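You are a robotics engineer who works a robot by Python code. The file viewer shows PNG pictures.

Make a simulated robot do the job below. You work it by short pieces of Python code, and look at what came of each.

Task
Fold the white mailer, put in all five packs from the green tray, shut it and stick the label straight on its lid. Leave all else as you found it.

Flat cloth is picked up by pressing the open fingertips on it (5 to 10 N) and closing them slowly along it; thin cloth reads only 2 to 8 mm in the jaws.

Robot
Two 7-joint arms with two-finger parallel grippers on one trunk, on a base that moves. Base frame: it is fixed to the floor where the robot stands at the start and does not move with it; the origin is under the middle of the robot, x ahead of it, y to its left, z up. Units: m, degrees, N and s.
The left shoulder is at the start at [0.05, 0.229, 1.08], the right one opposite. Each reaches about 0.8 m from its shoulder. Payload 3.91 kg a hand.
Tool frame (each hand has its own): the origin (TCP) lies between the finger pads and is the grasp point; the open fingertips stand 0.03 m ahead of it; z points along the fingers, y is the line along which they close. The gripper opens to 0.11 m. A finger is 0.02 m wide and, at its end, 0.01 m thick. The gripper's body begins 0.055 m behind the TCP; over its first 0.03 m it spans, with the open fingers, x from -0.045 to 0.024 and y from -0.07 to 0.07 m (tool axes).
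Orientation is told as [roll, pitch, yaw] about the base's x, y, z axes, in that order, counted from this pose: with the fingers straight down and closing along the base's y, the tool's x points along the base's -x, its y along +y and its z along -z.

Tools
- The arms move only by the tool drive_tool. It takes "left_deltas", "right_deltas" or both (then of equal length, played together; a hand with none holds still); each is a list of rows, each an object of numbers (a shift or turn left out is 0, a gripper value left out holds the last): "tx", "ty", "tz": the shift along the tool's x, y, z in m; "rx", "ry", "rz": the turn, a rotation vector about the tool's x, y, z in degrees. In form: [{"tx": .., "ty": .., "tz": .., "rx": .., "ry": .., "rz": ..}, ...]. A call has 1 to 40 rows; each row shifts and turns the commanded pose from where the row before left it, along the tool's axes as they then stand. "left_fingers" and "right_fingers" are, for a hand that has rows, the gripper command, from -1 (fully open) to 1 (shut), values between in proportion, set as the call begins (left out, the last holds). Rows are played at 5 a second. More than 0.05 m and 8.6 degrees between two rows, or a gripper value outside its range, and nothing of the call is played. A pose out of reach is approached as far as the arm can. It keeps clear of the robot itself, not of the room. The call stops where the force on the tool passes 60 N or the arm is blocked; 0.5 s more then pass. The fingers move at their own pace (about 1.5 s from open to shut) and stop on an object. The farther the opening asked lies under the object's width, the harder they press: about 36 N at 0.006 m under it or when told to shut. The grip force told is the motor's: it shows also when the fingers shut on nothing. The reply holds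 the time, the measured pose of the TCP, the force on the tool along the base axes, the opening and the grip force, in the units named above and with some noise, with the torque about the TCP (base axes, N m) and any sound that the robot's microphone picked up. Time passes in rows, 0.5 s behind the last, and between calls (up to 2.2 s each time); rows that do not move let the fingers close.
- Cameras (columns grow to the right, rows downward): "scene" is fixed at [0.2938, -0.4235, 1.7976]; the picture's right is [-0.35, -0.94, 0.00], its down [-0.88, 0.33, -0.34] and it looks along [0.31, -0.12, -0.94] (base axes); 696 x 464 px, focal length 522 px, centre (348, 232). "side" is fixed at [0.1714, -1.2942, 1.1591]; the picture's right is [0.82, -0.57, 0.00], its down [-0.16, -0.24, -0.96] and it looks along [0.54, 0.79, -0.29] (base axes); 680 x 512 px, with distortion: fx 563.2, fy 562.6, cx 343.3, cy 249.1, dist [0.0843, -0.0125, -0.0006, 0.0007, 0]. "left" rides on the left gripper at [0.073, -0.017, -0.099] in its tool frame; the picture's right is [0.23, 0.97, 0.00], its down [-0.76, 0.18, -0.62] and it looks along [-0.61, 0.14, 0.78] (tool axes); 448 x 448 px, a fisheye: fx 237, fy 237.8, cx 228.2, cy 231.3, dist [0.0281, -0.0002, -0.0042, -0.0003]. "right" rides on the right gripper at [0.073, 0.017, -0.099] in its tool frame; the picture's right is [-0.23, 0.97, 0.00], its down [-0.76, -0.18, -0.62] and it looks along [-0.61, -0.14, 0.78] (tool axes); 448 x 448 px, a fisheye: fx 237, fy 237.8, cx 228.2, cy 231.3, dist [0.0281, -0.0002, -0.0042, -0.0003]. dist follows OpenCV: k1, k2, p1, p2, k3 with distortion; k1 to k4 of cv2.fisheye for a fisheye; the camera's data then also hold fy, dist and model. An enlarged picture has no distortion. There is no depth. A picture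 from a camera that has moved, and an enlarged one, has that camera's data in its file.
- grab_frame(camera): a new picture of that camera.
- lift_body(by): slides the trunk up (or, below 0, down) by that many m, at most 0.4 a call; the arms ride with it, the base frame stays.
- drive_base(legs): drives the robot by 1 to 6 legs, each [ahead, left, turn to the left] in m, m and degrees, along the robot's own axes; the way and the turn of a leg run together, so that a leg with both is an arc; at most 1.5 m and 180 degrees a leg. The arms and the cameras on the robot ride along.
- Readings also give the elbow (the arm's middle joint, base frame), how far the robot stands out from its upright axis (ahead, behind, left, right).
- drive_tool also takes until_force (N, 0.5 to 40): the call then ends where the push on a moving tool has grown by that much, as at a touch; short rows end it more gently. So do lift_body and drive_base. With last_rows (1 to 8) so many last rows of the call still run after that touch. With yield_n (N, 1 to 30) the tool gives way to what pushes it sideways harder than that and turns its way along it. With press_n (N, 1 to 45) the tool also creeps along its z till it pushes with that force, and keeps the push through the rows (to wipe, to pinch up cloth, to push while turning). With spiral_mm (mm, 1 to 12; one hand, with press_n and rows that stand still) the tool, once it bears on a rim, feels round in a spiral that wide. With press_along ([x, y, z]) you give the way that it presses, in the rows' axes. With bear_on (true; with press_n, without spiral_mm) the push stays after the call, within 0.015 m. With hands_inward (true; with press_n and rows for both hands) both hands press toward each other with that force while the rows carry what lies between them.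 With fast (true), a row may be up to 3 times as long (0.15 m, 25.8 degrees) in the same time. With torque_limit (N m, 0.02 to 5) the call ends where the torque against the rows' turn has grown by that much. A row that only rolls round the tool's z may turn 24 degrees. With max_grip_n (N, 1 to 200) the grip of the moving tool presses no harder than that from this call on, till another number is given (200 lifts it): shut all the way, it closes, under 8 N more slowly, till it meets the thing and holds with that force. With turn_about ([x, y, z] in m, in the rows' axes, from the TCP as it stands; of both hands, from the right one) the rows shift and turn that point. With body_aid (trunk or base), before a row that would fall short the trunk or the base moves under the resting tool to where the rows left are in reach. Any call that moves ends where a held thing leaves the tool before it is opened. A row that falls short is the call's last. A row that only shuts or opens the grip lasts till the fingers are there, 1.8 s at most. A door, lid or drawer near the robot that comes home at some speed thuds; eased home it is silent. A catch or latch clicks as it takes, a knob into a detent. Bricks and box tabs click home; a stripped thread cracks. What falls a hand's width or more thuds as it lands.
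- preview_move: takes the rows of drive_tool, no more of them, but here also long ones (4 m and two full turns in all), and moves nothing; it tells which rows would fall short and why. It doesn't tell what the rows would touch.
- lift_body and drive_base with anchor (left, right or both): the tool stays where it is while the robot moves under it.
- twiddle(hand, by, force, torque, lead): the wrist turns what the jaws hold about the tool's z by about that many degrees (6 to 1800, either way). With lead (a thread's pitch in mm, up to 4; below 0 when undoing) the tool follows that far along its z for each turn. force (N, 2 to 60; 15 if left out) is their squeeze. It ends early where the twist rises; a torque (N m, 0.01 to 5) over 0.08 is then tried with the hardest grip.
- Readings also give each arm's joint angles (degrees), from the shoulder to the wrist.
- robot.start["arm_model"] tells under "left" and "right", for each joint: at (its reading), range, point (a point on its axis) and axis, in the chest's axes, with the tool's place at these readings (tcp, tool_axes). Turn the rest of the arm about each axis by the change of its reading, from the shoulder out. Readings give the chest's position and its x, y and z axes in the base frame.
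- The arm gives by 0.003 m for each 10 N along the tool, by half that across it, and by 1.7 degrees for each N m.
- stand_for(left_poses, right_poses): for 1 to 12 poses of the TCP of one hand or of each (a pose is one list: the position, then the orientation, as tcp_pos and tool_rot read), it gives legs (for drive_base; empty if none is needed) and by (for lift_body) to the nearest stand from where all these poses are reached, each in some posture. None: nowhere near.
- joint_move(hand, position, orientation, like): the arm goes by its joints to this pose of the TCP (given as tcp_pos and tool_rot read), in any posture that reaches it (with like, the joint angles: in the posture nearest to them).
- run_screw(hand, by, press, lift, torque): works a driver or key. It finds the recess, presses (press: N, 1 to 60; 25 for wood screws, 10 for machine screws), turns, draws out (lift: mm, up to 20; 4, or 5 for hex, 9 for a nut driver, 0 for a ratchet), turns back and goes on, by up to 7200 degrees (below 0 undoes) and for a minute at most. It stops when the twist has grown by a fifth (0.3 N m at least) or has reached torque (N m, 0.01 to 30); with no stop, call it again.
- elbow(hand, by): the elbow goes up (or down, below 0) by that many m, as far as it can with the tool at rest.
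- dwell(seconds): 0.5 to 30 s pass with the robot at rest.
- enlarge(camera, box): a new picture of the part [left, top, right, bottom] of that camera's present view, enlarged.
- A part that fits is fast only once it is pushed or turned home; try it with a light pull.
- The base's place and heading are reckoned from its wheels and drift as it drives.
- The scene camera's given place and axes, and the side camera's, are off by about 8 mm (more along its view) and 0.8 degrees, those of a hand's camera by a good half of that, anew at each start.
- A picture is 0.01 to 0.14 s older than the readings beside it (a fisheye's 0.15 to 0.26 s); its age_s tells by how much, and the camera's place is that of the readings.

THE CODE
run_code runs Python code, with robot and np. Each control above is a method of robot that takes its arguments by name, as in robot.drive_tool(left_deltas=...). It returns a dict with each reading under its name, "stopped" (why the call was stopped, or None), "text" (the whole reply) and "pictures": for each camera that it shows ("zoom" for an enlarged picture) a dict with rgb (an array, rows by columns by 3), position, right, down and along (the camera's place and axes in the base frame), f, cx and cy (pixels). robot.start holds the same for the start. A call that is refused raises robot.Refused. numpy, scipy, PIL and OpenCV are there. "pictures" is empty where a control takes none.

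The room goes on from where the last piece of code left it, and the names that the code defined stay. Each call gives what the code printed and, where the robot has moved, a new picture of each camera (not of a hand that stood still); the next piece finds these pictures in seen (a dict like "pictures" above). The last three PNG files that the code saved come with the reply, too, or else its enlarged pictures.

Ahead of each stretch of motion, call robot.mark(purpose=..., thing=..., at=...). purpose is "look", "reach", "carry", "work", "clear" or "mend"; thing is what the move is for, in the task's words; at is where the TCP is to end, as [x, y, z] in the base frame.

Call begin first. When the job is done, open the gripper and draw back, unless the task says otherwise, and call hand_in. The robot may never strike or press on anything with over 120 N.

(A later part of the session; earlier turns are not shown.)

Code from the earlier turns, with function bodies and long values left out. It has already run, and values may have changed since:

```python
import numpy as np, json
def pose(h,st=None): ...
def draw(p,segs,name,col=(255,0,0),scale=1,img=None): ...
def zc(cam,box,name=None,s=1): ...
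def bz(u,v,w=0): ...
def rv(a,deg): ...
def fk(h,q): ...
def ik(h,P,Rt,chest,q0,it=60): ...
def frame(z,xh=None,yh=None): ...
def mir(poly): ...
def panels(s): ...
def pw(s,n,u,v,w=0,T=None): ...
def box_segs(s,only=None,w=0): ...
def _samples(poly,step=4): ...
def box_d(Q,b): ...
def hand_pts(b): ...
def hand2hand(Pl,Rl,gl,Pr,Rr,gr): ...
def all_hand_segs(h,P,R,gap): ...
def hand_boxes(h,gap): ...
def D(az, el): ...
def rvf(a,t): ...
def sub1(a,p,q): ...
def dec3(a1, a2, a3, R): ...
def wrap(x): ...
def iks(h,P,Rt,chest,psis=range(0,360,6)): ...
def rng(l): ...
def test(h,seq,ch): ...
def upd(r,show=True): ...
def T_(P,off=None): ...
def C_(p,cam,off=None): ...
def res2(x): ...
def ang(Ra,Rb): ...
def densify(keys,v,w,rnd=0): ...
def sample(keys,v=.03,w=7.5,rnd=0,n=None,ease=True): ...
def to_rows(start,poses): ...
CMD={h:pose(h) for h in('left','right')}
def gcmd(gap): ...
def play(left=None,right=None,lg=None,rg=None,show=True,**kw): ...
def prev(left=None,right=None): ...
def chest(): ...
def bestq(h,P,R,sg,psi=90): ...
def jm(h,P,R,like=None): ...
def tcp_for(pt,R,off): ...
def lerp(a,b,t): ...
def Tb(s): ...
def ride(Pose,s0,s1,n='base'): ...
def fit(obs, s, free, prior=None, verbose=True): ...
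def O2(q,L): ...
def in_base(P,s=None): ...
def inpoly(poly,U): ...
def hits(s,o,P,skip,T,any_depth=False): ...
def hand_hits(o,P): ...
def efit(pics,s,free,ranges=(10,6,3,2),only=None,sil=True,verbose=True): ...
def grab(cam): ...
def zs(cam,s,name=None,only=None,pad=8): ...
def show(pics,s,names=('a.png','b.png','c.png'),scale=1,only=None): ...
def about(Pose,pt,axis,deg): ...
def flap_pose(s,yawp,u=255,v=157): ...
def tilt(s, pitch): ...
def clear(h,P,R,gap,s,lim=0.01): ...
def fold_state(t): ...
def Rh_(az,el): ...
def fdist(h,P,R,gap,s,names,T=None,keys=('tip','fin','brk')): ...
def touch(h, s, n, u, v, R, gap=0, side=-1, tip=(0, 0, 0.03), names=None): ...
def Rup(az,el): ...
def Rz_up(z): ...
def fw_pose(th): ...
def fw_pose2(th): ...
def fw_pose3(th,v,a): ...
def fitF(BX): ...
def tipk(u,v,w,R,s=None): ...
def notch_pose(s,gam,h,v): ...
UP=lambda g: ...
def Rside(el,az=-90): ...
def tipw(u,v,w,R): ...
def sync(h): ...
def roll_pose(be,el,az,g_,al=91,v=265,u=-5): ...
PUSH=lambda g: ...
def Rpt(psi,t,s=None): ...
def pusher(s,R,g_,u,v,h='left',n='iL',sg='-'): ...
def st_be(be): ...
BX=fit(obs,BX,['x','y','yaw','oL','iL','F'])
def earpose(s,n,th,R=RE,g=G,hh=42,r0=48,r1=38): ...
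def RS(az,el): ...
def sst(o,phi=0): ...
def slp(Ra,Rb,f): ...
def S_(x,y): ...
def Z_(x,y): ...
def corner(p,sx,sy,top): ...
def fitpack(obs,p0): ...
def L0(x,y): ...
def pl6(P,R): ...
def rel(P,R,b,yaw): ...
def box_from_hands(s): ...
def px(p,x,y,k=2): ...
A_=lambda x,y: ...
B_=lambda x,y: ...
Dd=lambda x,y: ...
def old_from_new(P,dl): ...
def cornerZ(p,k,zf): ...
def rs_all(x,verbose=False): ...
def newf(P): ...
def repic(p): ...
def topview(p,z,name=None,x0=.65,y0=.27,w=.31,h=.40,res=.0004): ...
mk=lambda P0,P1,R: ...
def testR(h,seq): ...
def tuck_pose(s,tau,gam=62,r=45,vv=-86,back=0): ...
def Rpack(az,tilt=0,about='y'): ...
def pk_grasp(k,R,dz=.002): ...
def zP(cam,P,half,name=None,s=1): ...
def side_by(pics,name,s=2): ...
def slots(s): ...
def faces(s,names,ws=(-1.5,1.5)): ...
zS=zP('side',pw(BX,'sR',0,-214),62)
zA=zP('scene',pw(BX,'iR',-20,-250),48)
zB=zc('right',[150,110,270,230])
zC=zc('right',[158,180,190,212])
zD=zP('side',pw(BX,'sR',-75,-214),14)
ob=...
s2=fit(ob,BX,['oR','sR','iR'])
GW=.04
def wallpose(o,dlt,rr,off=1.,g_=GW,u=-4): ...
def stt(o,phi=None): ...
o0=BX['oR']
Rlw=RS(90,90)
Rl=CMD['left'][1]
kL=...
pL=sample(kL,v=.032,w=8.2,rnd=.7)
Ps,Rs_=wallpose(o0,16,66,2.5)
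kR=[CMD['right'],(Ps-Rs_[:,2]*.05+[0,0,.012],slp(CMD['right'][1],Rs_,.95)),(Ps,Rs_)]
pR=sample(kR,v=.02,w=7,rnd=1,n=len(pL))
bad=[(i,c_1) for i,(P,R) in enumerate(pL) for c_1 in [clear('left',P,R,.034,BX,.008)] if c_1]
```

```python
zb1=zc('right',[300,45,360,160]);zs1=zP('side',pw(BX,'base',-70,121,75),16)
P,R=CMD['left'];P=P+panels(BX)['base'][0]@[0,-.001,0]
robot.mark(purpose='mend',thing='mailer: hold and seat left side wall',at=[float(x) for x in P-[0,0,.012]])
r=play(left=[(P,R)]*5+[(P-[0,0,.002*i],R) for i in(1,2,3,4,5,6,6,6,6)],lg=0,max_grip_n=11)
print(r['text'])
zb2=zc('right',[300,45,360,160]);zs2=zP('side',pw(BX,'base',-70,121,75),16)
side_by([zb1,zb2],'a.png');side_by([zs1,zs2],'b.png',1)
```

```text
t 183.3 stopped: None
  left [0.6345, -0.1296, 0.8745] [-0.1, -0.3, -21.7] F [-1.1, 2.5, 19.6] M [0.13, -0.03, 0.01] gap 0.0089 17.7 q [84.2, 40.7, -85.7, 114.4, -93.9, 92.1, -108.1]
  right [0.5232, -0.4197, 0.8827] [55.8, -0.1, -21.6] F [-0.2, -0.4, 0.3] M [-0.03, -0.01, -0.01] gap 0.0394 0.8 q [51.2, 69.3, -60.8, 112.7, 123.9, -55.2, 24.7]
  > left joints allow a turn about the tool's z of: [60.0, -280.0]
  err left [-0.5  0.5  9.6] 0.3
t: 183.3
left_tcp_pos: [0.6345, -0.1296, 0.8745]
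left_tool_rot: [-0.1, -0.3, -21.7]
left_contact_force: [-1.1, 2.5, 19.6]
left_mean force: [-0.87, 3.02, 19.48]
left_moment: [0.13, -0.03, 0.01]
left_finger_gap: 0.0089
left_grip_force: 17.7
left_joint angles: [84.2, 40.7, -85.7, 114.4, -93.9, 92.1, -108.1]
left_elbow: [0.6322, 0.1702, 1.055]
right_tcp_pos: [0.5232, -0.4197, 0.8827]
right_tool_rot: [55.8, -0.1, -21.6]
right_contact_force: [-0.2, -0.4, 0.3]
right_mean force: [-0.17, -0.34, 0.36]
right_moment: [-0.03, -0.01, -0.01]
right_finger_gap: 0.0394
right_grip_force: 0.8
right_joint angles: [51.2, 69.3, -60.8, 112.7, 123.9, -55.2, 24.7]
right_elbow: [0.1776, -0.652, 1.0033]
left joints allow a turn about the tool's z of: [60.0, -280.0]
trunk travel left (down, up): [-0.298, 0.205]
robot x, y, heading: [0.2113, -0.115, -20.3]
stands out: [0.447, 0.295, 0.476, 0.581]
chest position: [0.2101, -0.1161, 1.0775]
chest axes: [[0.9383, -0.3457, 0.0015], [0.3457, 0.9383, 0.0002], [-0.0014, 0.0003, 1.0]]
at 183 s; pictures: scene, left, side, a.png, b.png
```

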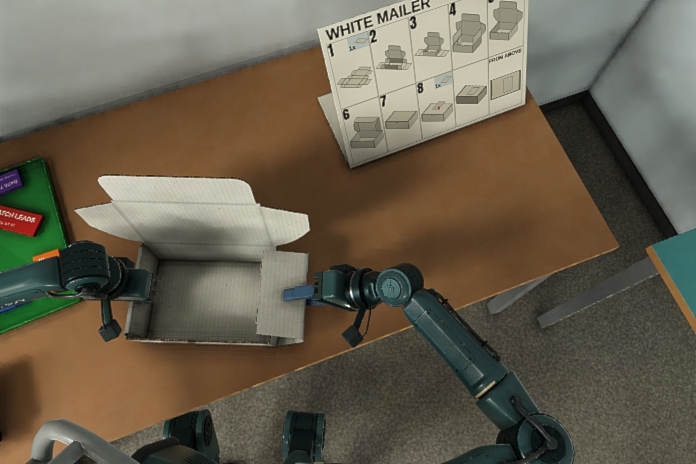

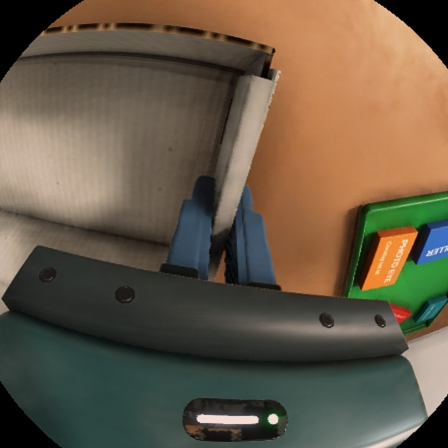

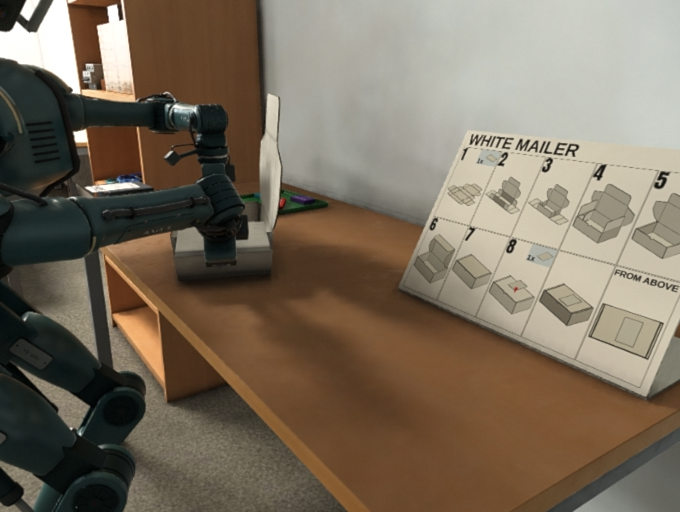

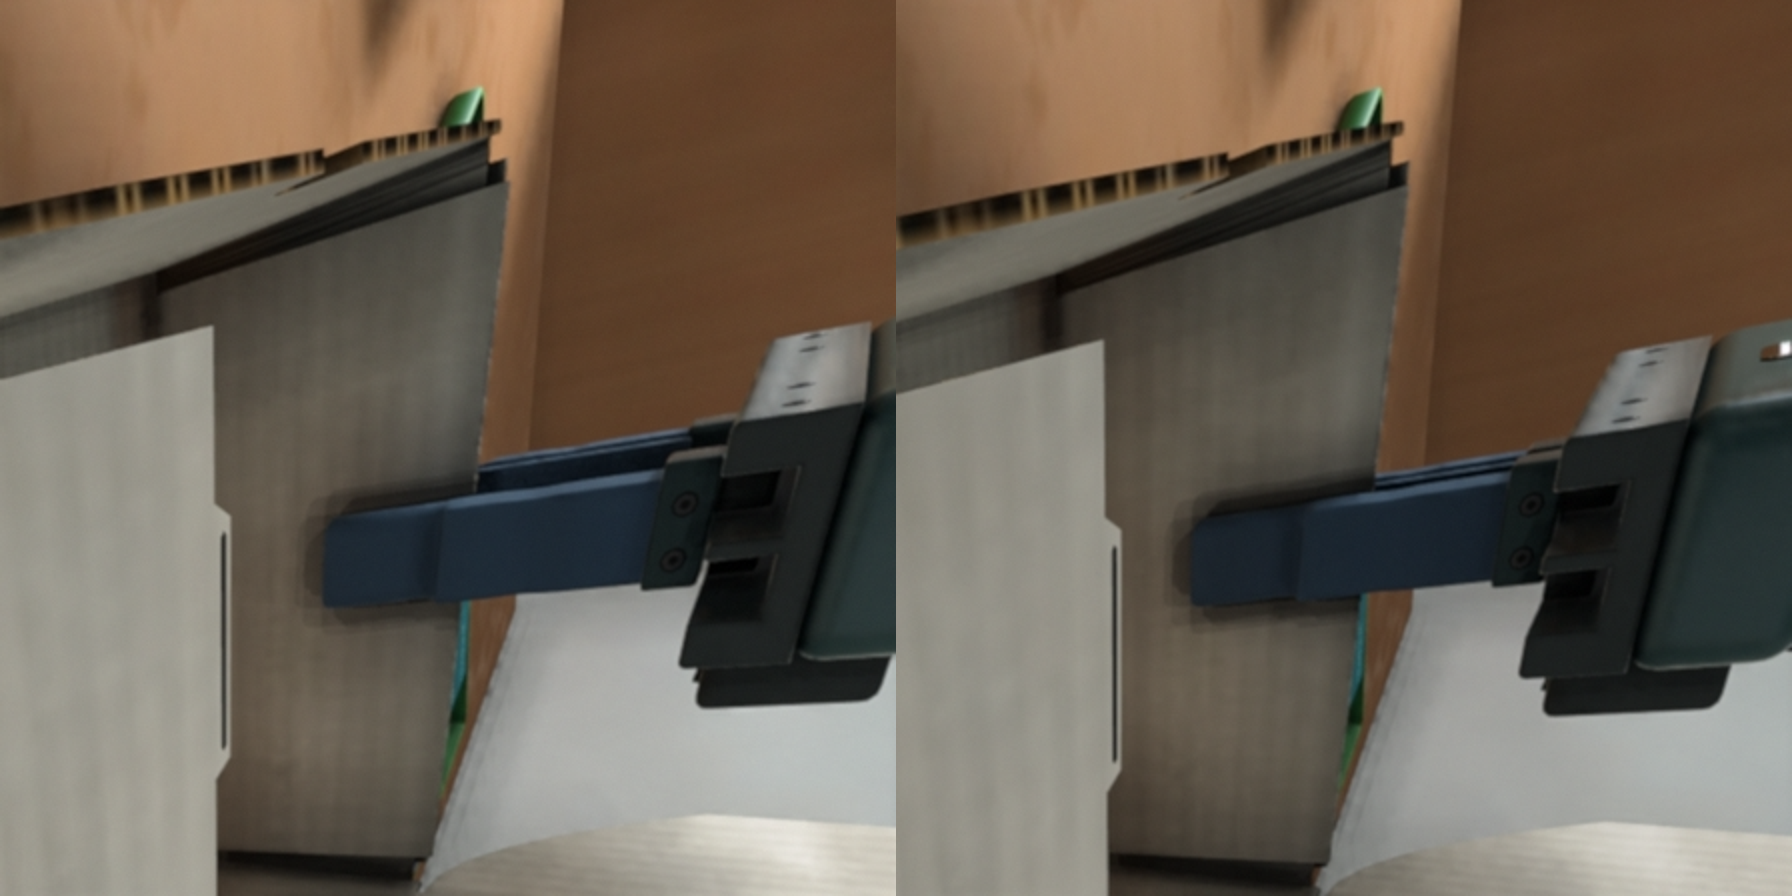

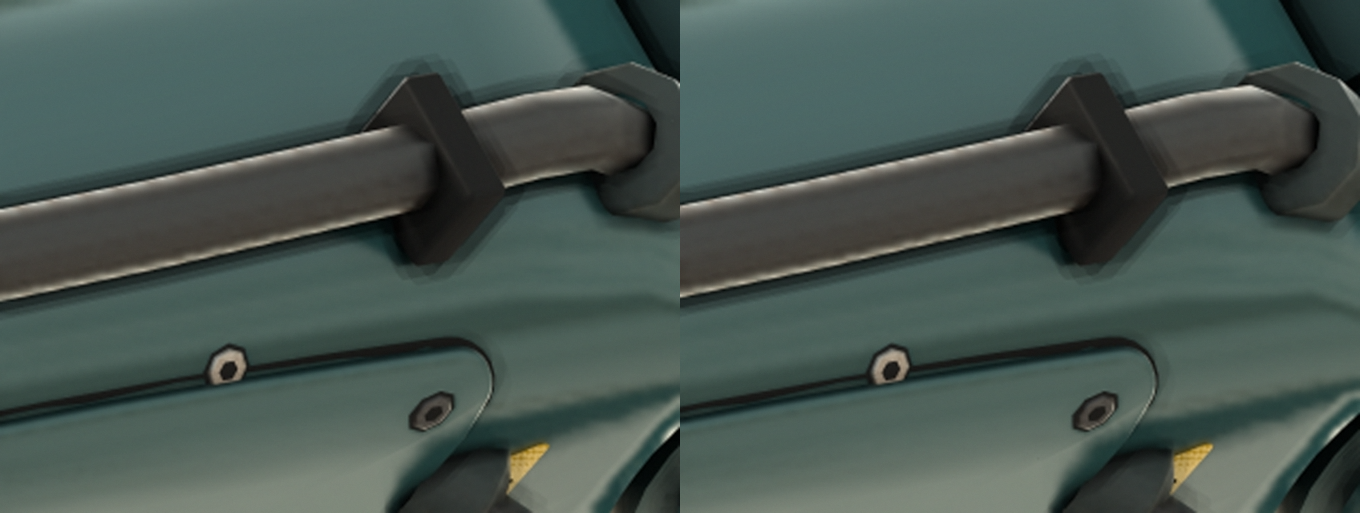

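```python
ps=zs('scene',BX,pad=15);pr=grab('right')
s1=efit([ps,pr],BX,['x','y','yaw']);BX.update(s1)
print(in_base(pose('left')[0]))
kW=[CMD['right']]+[wallpose(o,dlt,rr,0) for o,dlt,rr in[(55,16,67),(66,16,67),(78,15,66),(88,13,63),(89.5,8,55),(89.5,3,48),(89.5,0,44)]]
pW=sample(kW,v=.008,w=4.5,rnd=.5);print(len(pW));prev(right=pW)
robot.mark(purpose='mend',thing='mailer: fold right side wall in again',at=[float(x) for x in pW[-1][0]])
r=play(right=pW)
print(in_base(pose('right')[0]+pose('right')[1]@[0,0,.03]))
```

```text
{'x': (0.5999, 0.1), 'y': (-0.2496, 0.2), 'yaw': (-21.6, 0.1)} n 435 med 0.75
[-12.1 124.3  72.6]
14
every row is in reach
t 186.7 stopped: stopped in row 14 (right hand): the force on the tool passed its limit at 62 N (the readings are from after the stop); the commanded pose is now the measured one
  left [0.6386, -0.1301, 0.8741] [0.0, 0.0, -21.7] F [1.0, 0.3, 3.9] M [-0.06, -0.17, -0.09] gap 0.009 18.3 q [84.4, 40.6, -85.6, 113.6, -93.5, 92.4, -108.7]
  right [0.5582, -0.353, 0.9038] [4.3, -0.3, -21.3] F [-1.3, -2.0, -0.4] M [-0.08, 0.05, -0.03] gap 0.0401 1.2 q [82.4, 36.4, -78.0, 112.3, 87.9, -95.1, 76.3]
  > right joints allow a turn about the tool's z of: [90.0, -240.0]
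  > stops so far: 1, the hardest at 62 N
  > stopped in row 14 (right hand): the force on the tool passed its limit at 62 N (the readings are from after the stop); the commanded pose is now the measured one
  err right [ 2.6 -2.4 27.7] 3.8
[  -0.6 -109.2   72. ]
at 187 s; hardest force stop 62 N; pictures: scene, right, left, side, 335_zoom.png
```

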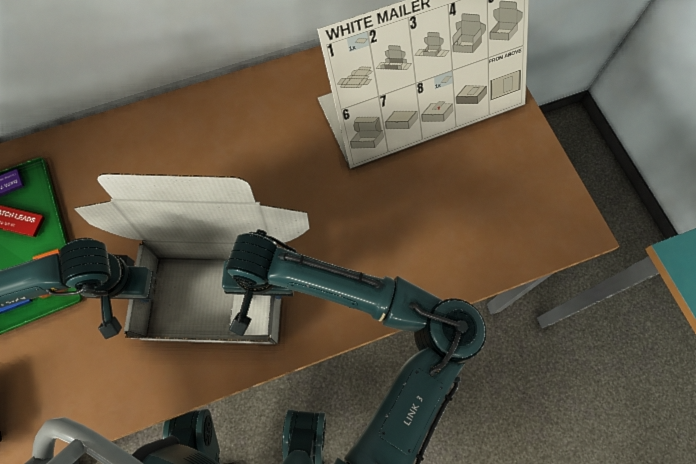

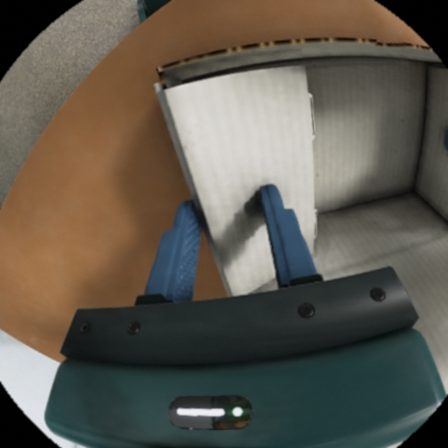

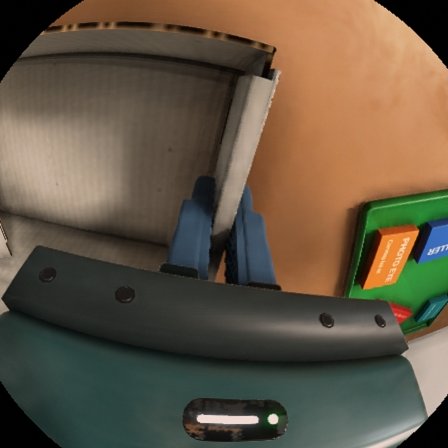

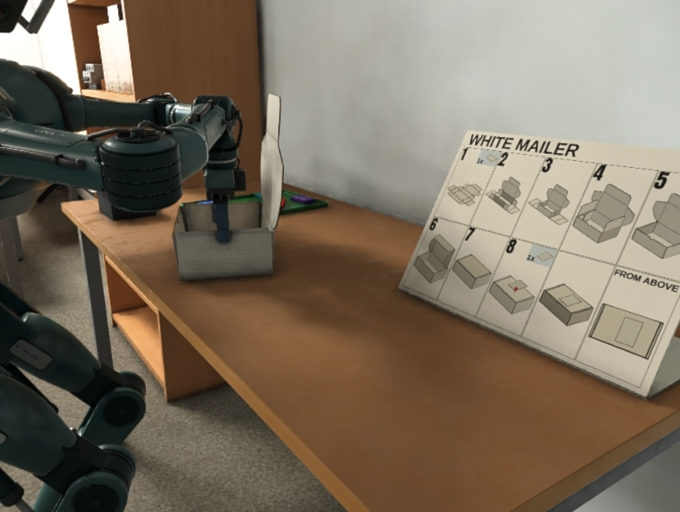

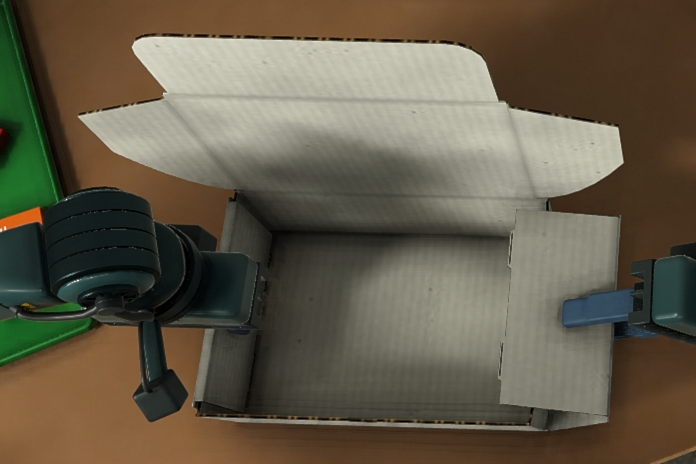

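```python
sync('left');sync('right')
BX.update(oR=89,sR=50,iR=65,eFR=90,eBR=90)
ps=zs('scene',BX,pad=15);pd=zs('side',BX,pad=15);pr=grab('right')
s1=efit([ps,pd,pr],BX,['x','y','yaw','B','lid','oR','iR'],ranges=(14,10,6,3,2))
a=zc('right',[140,50,210,120]);b=zc('right',[150,170,290,310])
side_by([a,b],'a.png')
draw(pr,box_segs(s1),'b.png',scale=2)
zP('side',pw(s1,'base',0,-125,55),62,'c.png',2)
print([ (np.round(in_base(P+R@[0,0,.03]),1)) for P,R in pW])
```

```text
{'x': (0.6023, 0.2), 'y': (-0.2496, 0.3), 'yaw': (-21.8, 0.1), 'B': (85.2, 0.3), 'lid': (-1.0, 0.4), 'oR': (93.4, 0.3), 'iR': (-26.8, 13.5)} n 566 med 0.81
[array([  -5.3, -159.4,   66.3]), array([  -4.2, -154.5,   69.3]), array([  -4. , -149.1,   71.1]), array([  -4. , -143.7,   72.6]), array([  -4. , -138.3,   73.3]), array([  -4. , -132.9,   73.2]), array([  -4. , -127.6,   73.1]), array([  -4. , -122.6,   72. ]), array([  -4. , -117.9,   70.2]), array([  -4. , -113.6,   67.7]), array([  -4. , -111.2,   62.3]), array([  -4. , -110.2,   55.3]), array([  -4. , -109.9,   47.8]), array([  -4. , -109.9,   44.2])]
at 187 s; pictures: a.png, b.png, c.png
```

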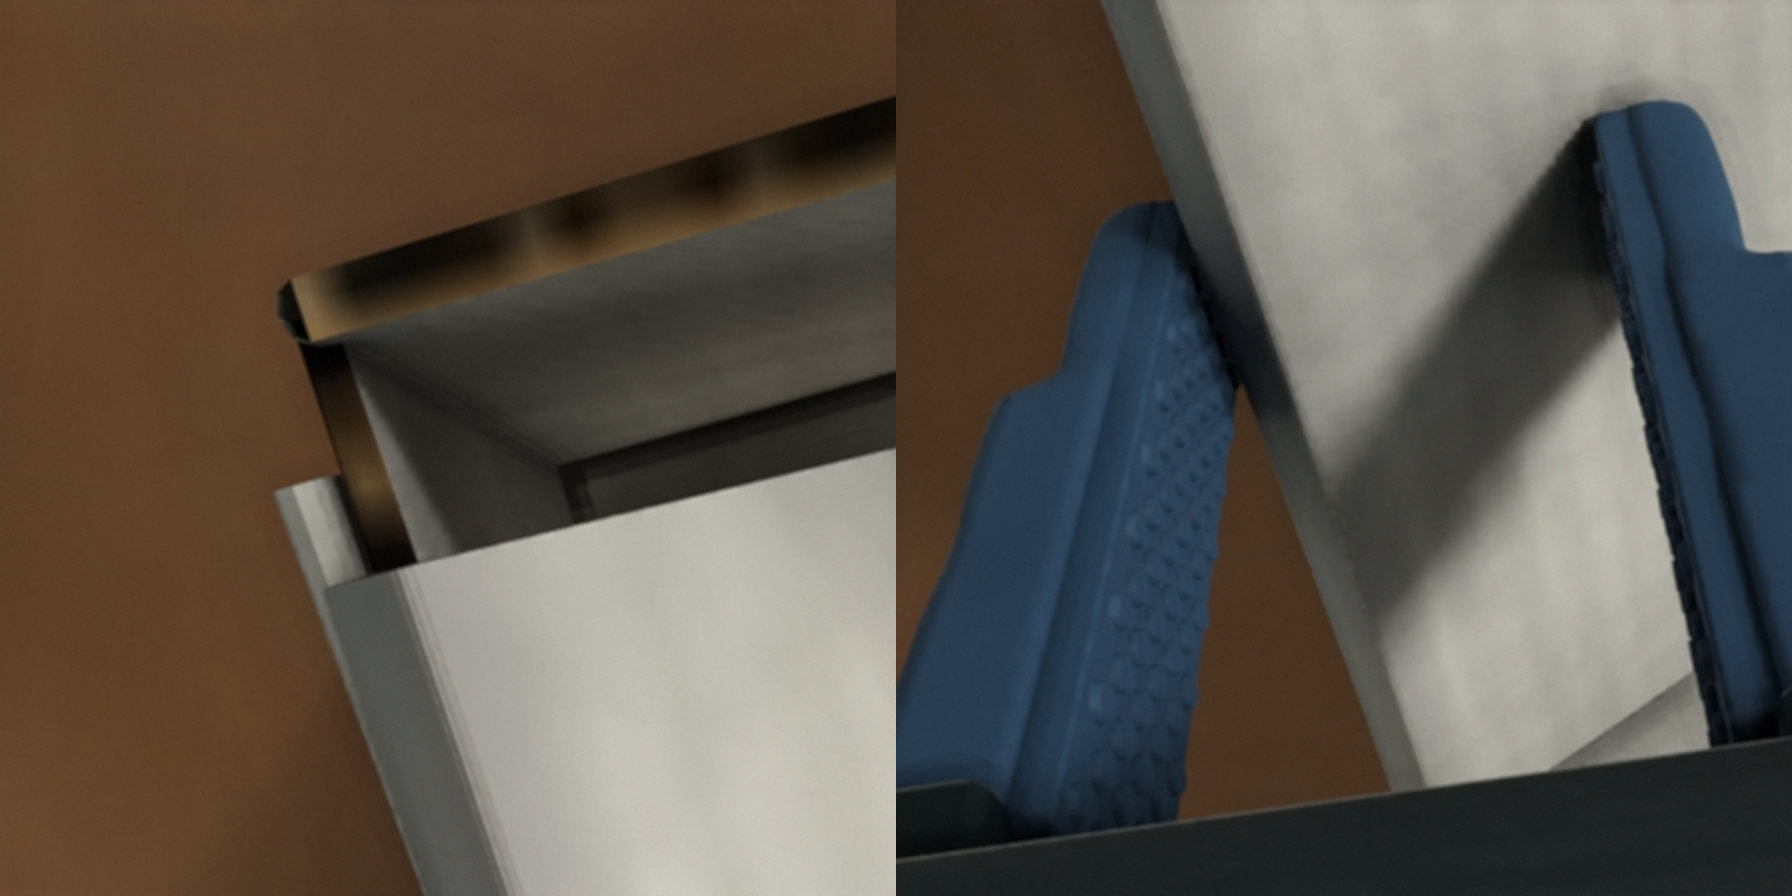

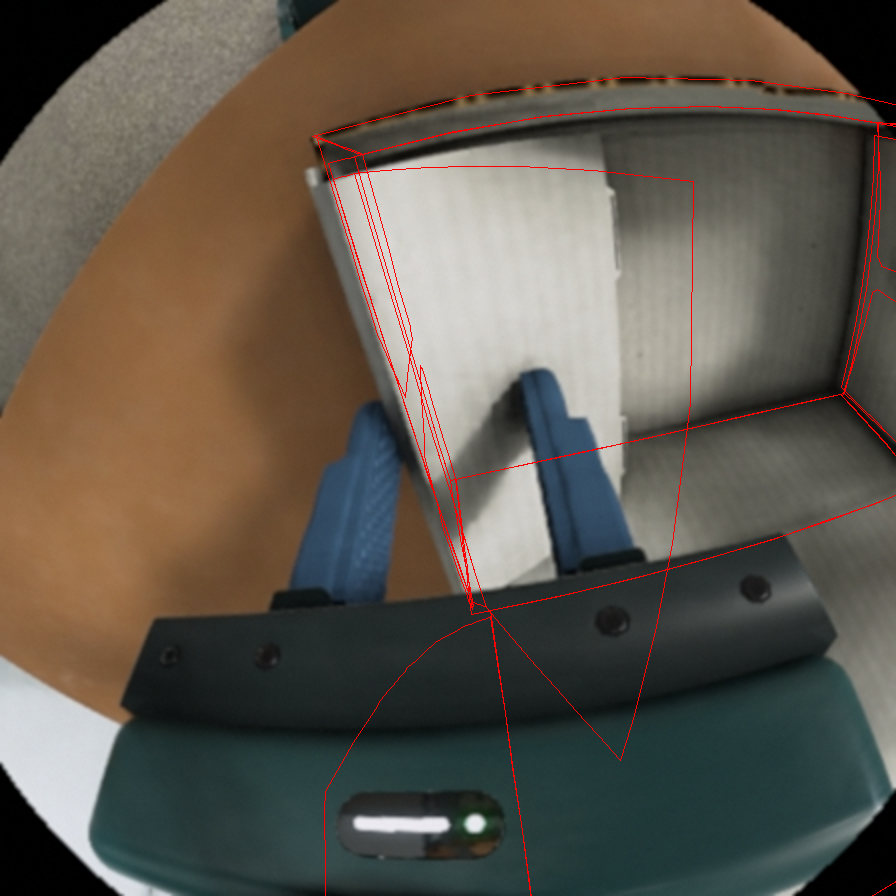

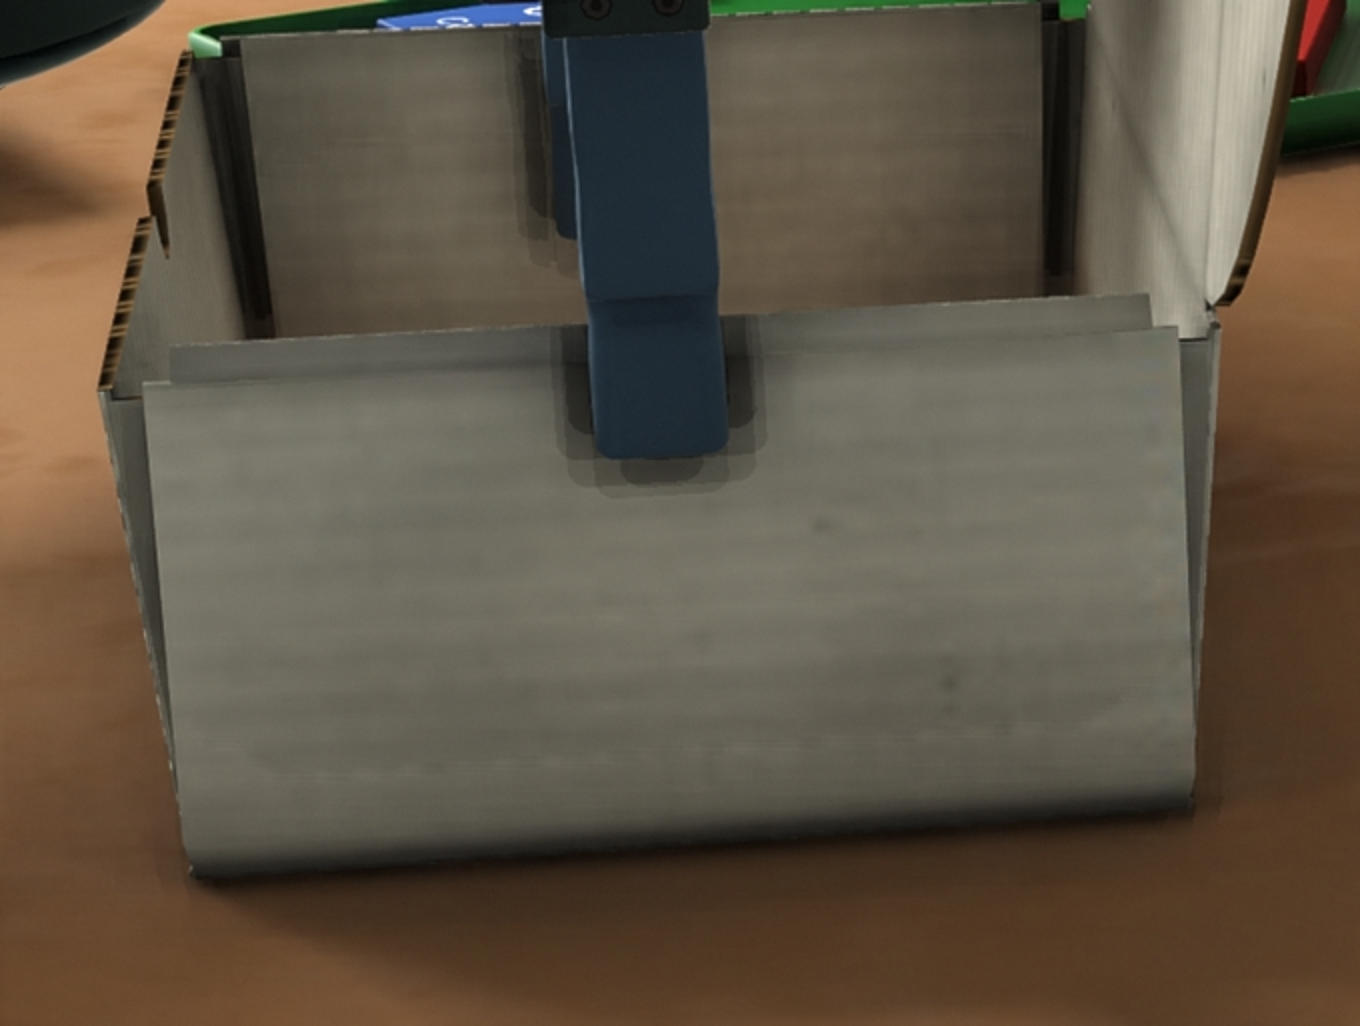

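```python
BX.update(x=s1['x']-.001,y=s1['y'],yaw=s1['yaw'],B=85.4,lid=-1.2,oR=89,sR=48,iR=71);sE=dict(BX)
print(in_base(pose('left')[0]),in_base(pose('right')[0]+pose('right')[1]@[0,0,.03]))
def sph(phi):
    t=dict(BX);t.update(oR=88.5,sR=phi/2-10,iR=phi/2+10);return t
kO=[]
for phi,el,rr in[(122,86,36),(130,87,37),(140,88,39),(150,90,41),(157,90,42)]:
    R=RS(90,el);P,_=pusher(sph(phi),R,GW,-2,-217.5-rr,h='right',n='iR',sg='+');kO.append((P,R));print(phi,in_base(P+R@[0,0,.03]))
robot.mark(purpose='mend',thing='mailer: roll right inner wall down',at=[float(x) for x in kO[-1][0]])
r=play(right=sample([CMD['right']]+kO,v=.004,w=2,rnd=.5,ease=False),until_force=9)
print(in_base(pose('right')[0]+pose('right')[1]@[0,0,.03]))
```

```text
[ -9.7 124.9  72.2] [  -1.5 -109.7   72. ]
122 [  -2.  -115.5   69.2]
130 [  -2.  -116.6   64.9]
140 [  -2.  -118.7   58.5]
150 [  -2.  -122.    52.7]
157 [  -2.  -125.5   48.7]
t 189.0 stopped: None
  left [0.6381, -0.1306, 0.8741] [-0.2, 0.0, -21.7] F [1.3, -0.1, 4.2] M [0.03, 0.01, 0.05] gap 0.0089 18.5 q [84.3, 40.6, -85.7, 113.6, -93.7, 92.1, -108.6]
  right [0.5517, -0.3649, 0.8787] [-0.3, -0.3, -21.7] F [0.8, 1.5, 2.0] M [0.03, -0.01, -0.02] gap 0.0398 0.8 q [81.1, 36.4, -81.1, 112.4, 84.4, -96.3, 76.5]
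  > right joints allow a turn about the tool's z of: [100.0, -240.0]
  > stops so far: 1, the hardest at 62 N
  err right [-1.1  0.6 -1.9] 0.4
[  -3.1 -125.6   46.8]
at 189 s; pictures: scene, right, side
```

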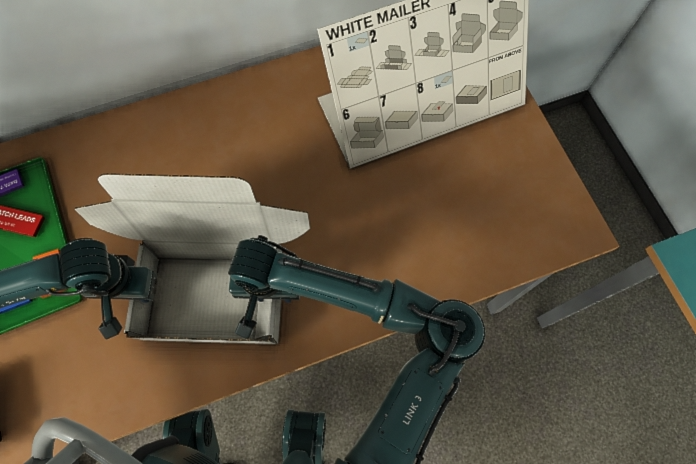

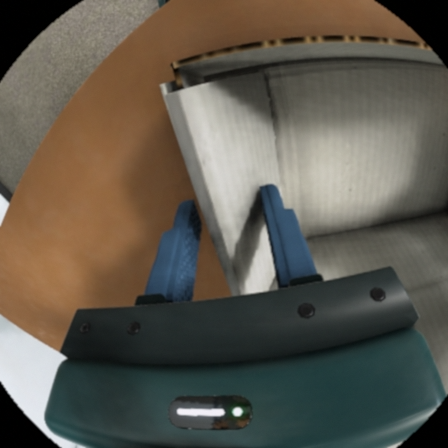

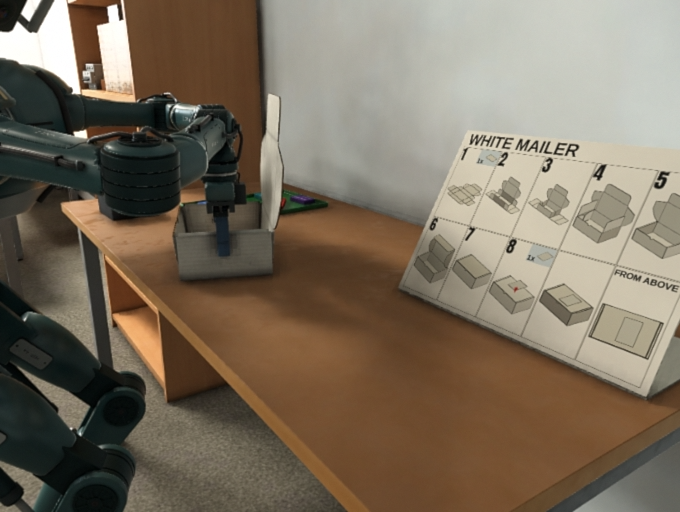

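```python
R=RS(90,90)
zbR=zc('right',[150,55,300,205])
pS=[tipk(-2,v,h,R) for v,h in[(-124.5,46),(-123.5,45),(-123.5,44),(-124,44)]+[(-124.3,44)]*6]
robot.mark(purpose='mend',thing='mailer: lock right side wall',at=[float(x) for x in pS[-1][0]])
r=play(right=pS,rg=0,max_grip_n=7.5)
print(r.get('right_mean force'))
zaR=zc('right',[150,55,300,205]);side_by([zbR,zaR],'a.png')
zP('side',pw(BX,'base',0,-125,55),62,'c.png',2);
```

```text
t 191.5 stopped: None
  left [0.6373, -0.1304, 0.8742] [-0.2, 0.0, -21.7] F [-0.1, -0.5, 4.8] M [-0.02, 0.04, -0.03] gap 0.0089 18.4 q [84.3, 40.5, -85.7, 113.6, -93.7, 92.1, -108.6]
  right [0.5532, -0.3652, 0.8771] [0.0, -0.2, -21.7] F [0.5, -1.7, -0.3] M [0.02, 0.01, -0.01] gap 0.0124 3.2 q [80.7, 36.5, -81.1, 112.0, 84.2, -95.9, 76.1]
  > right joints allow a turn about the tool's z of: [100.0, -240.0]
  > stops so far: 1, the hardest at 62 N
  err right [-0.1 -0.9  1.2] 0.2
[0.37, 1.45, -0.35]
at 191 s; pictures: scene, right, side, a.png, c.png
```

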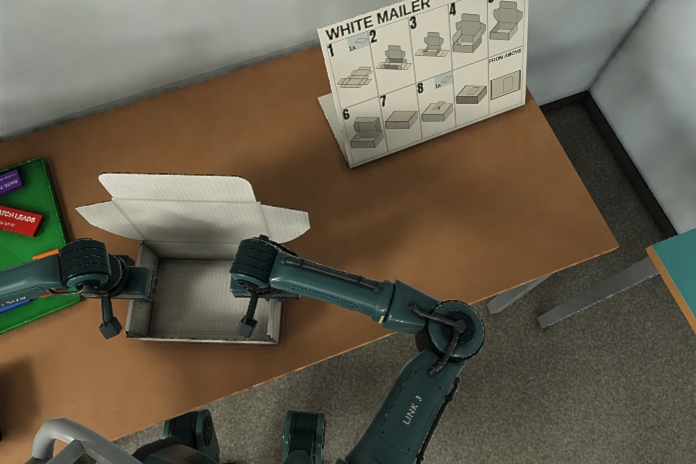

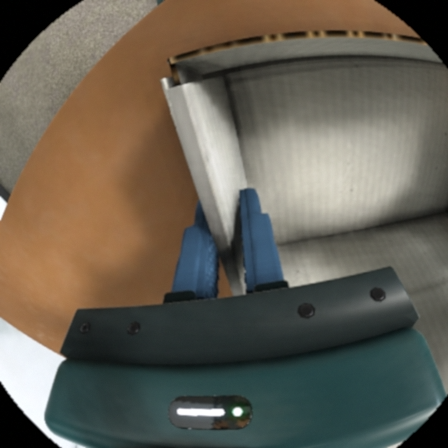

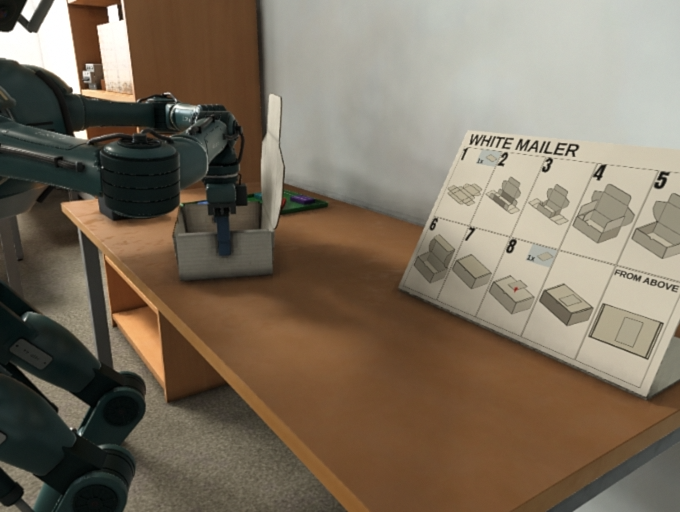

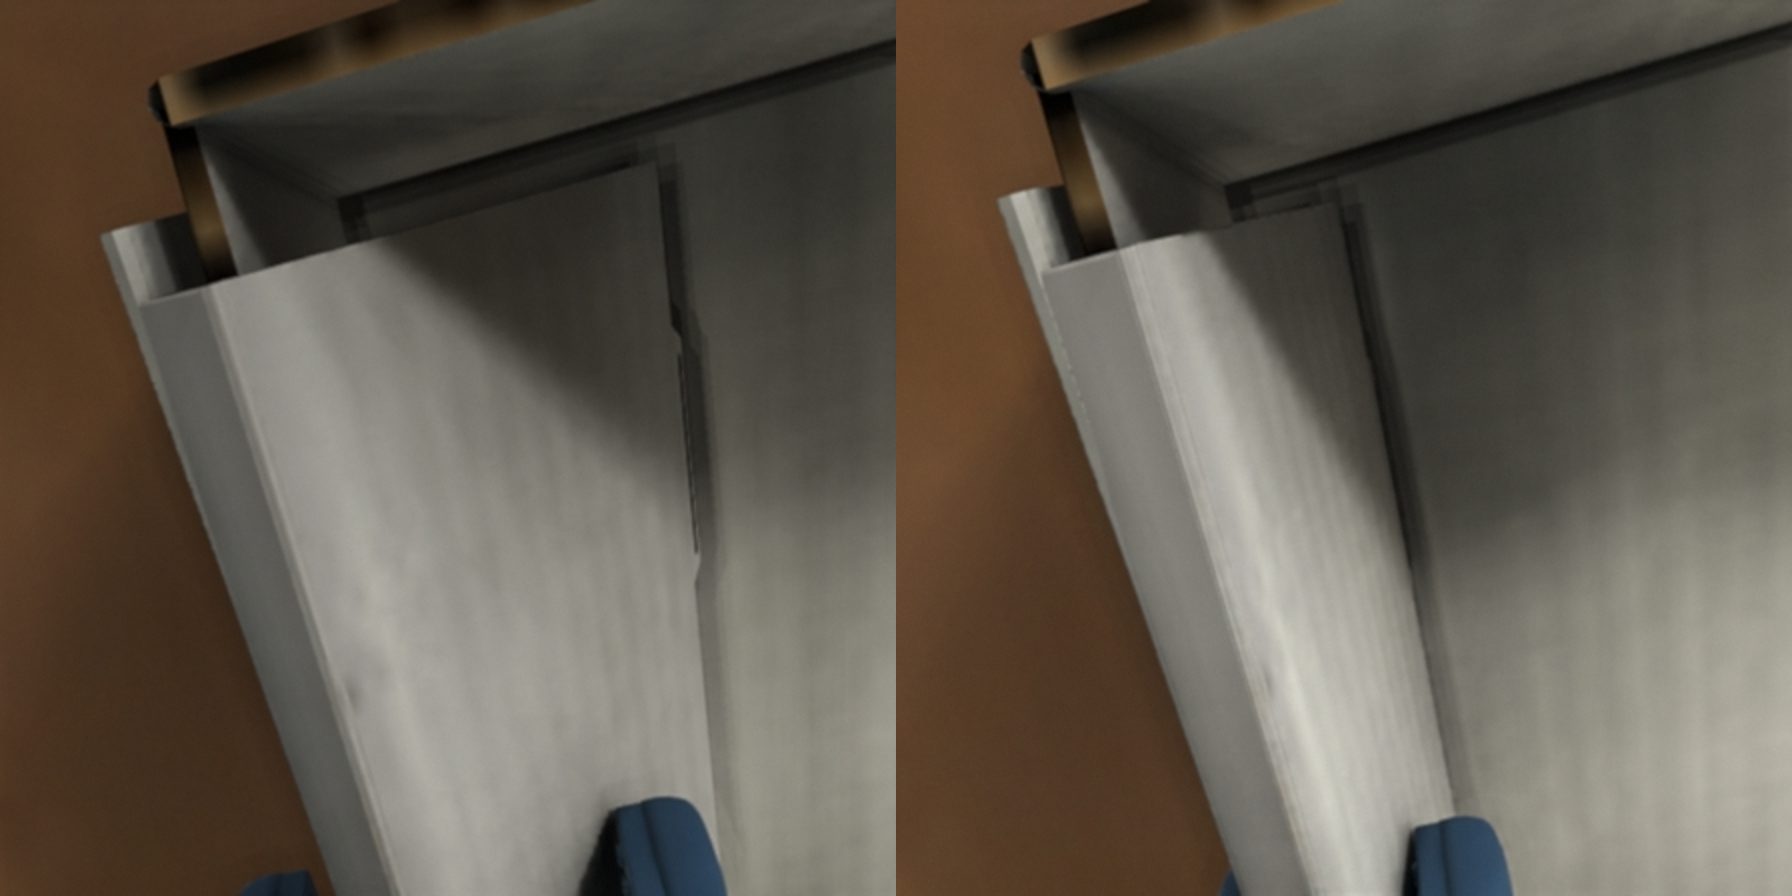

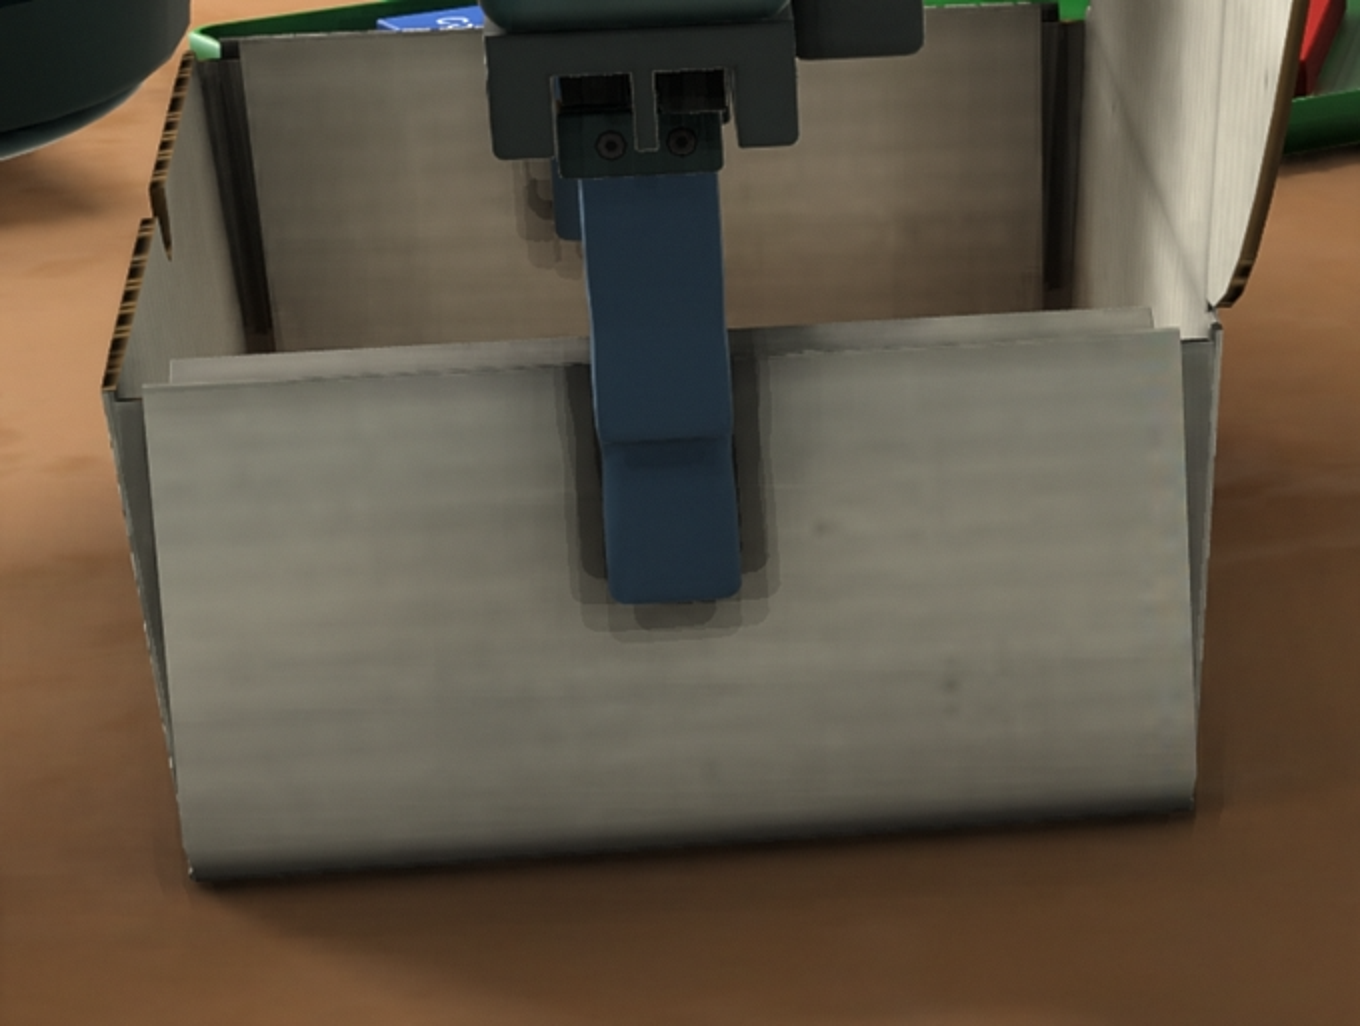

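```python
P,R=CMD['right']
r=play(right=[(P,R)]*4+[(P-[0,0,.002*i],R) for i in(1,2,3,4,5,6,7,8,8,8,8)])
print(r.get('right_mean force'));print([l for l in r['text'].split('\n') if not l.startswith(('left','right'))])
zcR=zc('right',[150,55,300,205]);side_by([zaR,zcR],'a.png')
zP('side',pw(BX,'base',0,-125,55),62,'c.png',2);
```

```text
t 194.6 stopped: None
  left [0.638, -0.1299, 0.874] [-0.1, 0.0, -21.7] F [0.0, 1.9, 4.6] M [0.01, -0.02, -0.01] gap 0.0089 17.9 q [84.2, 40.6, -85.7, 113.6, -93.7, 92.1, -108.7]
  right [0.5543, -0.3652, 0.864] [-0.4, -0.2, -21.7] F [-3.0, -2.1, 6.3] M [-0.08, -0.08, 0.02] gap 0.009 6.6 q [79.5, 36.4, -82.0, 111.7, 82.5, -95.0, 75.9]
  > right joints allow a turn about the tool's z of: [100.0, -240.0]
  > stops so far: 1, the hardest at 62 N
  err right [ 1.  -0.9  4.1] 0.5
[-2.17, -3.48, 6.4]
['t: 194.6', 'trunk travel left (down, up): [-0.298, 0.205]', 'robot x, y, heading: [0.2113, -0.115, -20.3]', 'stands out: [0.452, 0.295, 0.475, 0.458]', 'chest position: [0.2123, -0.1162, 1.0775]', 'chest axes: [[0.9383, -0.3457, 0.0008], [0.3457, 0.9383, 0.0002], [-0.0009, 0.0001, 1.0]]', 'stops so far: 1, the hardest at 62 N']
at 195 s; pictures: scene, right, side, a.png, c.png
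```

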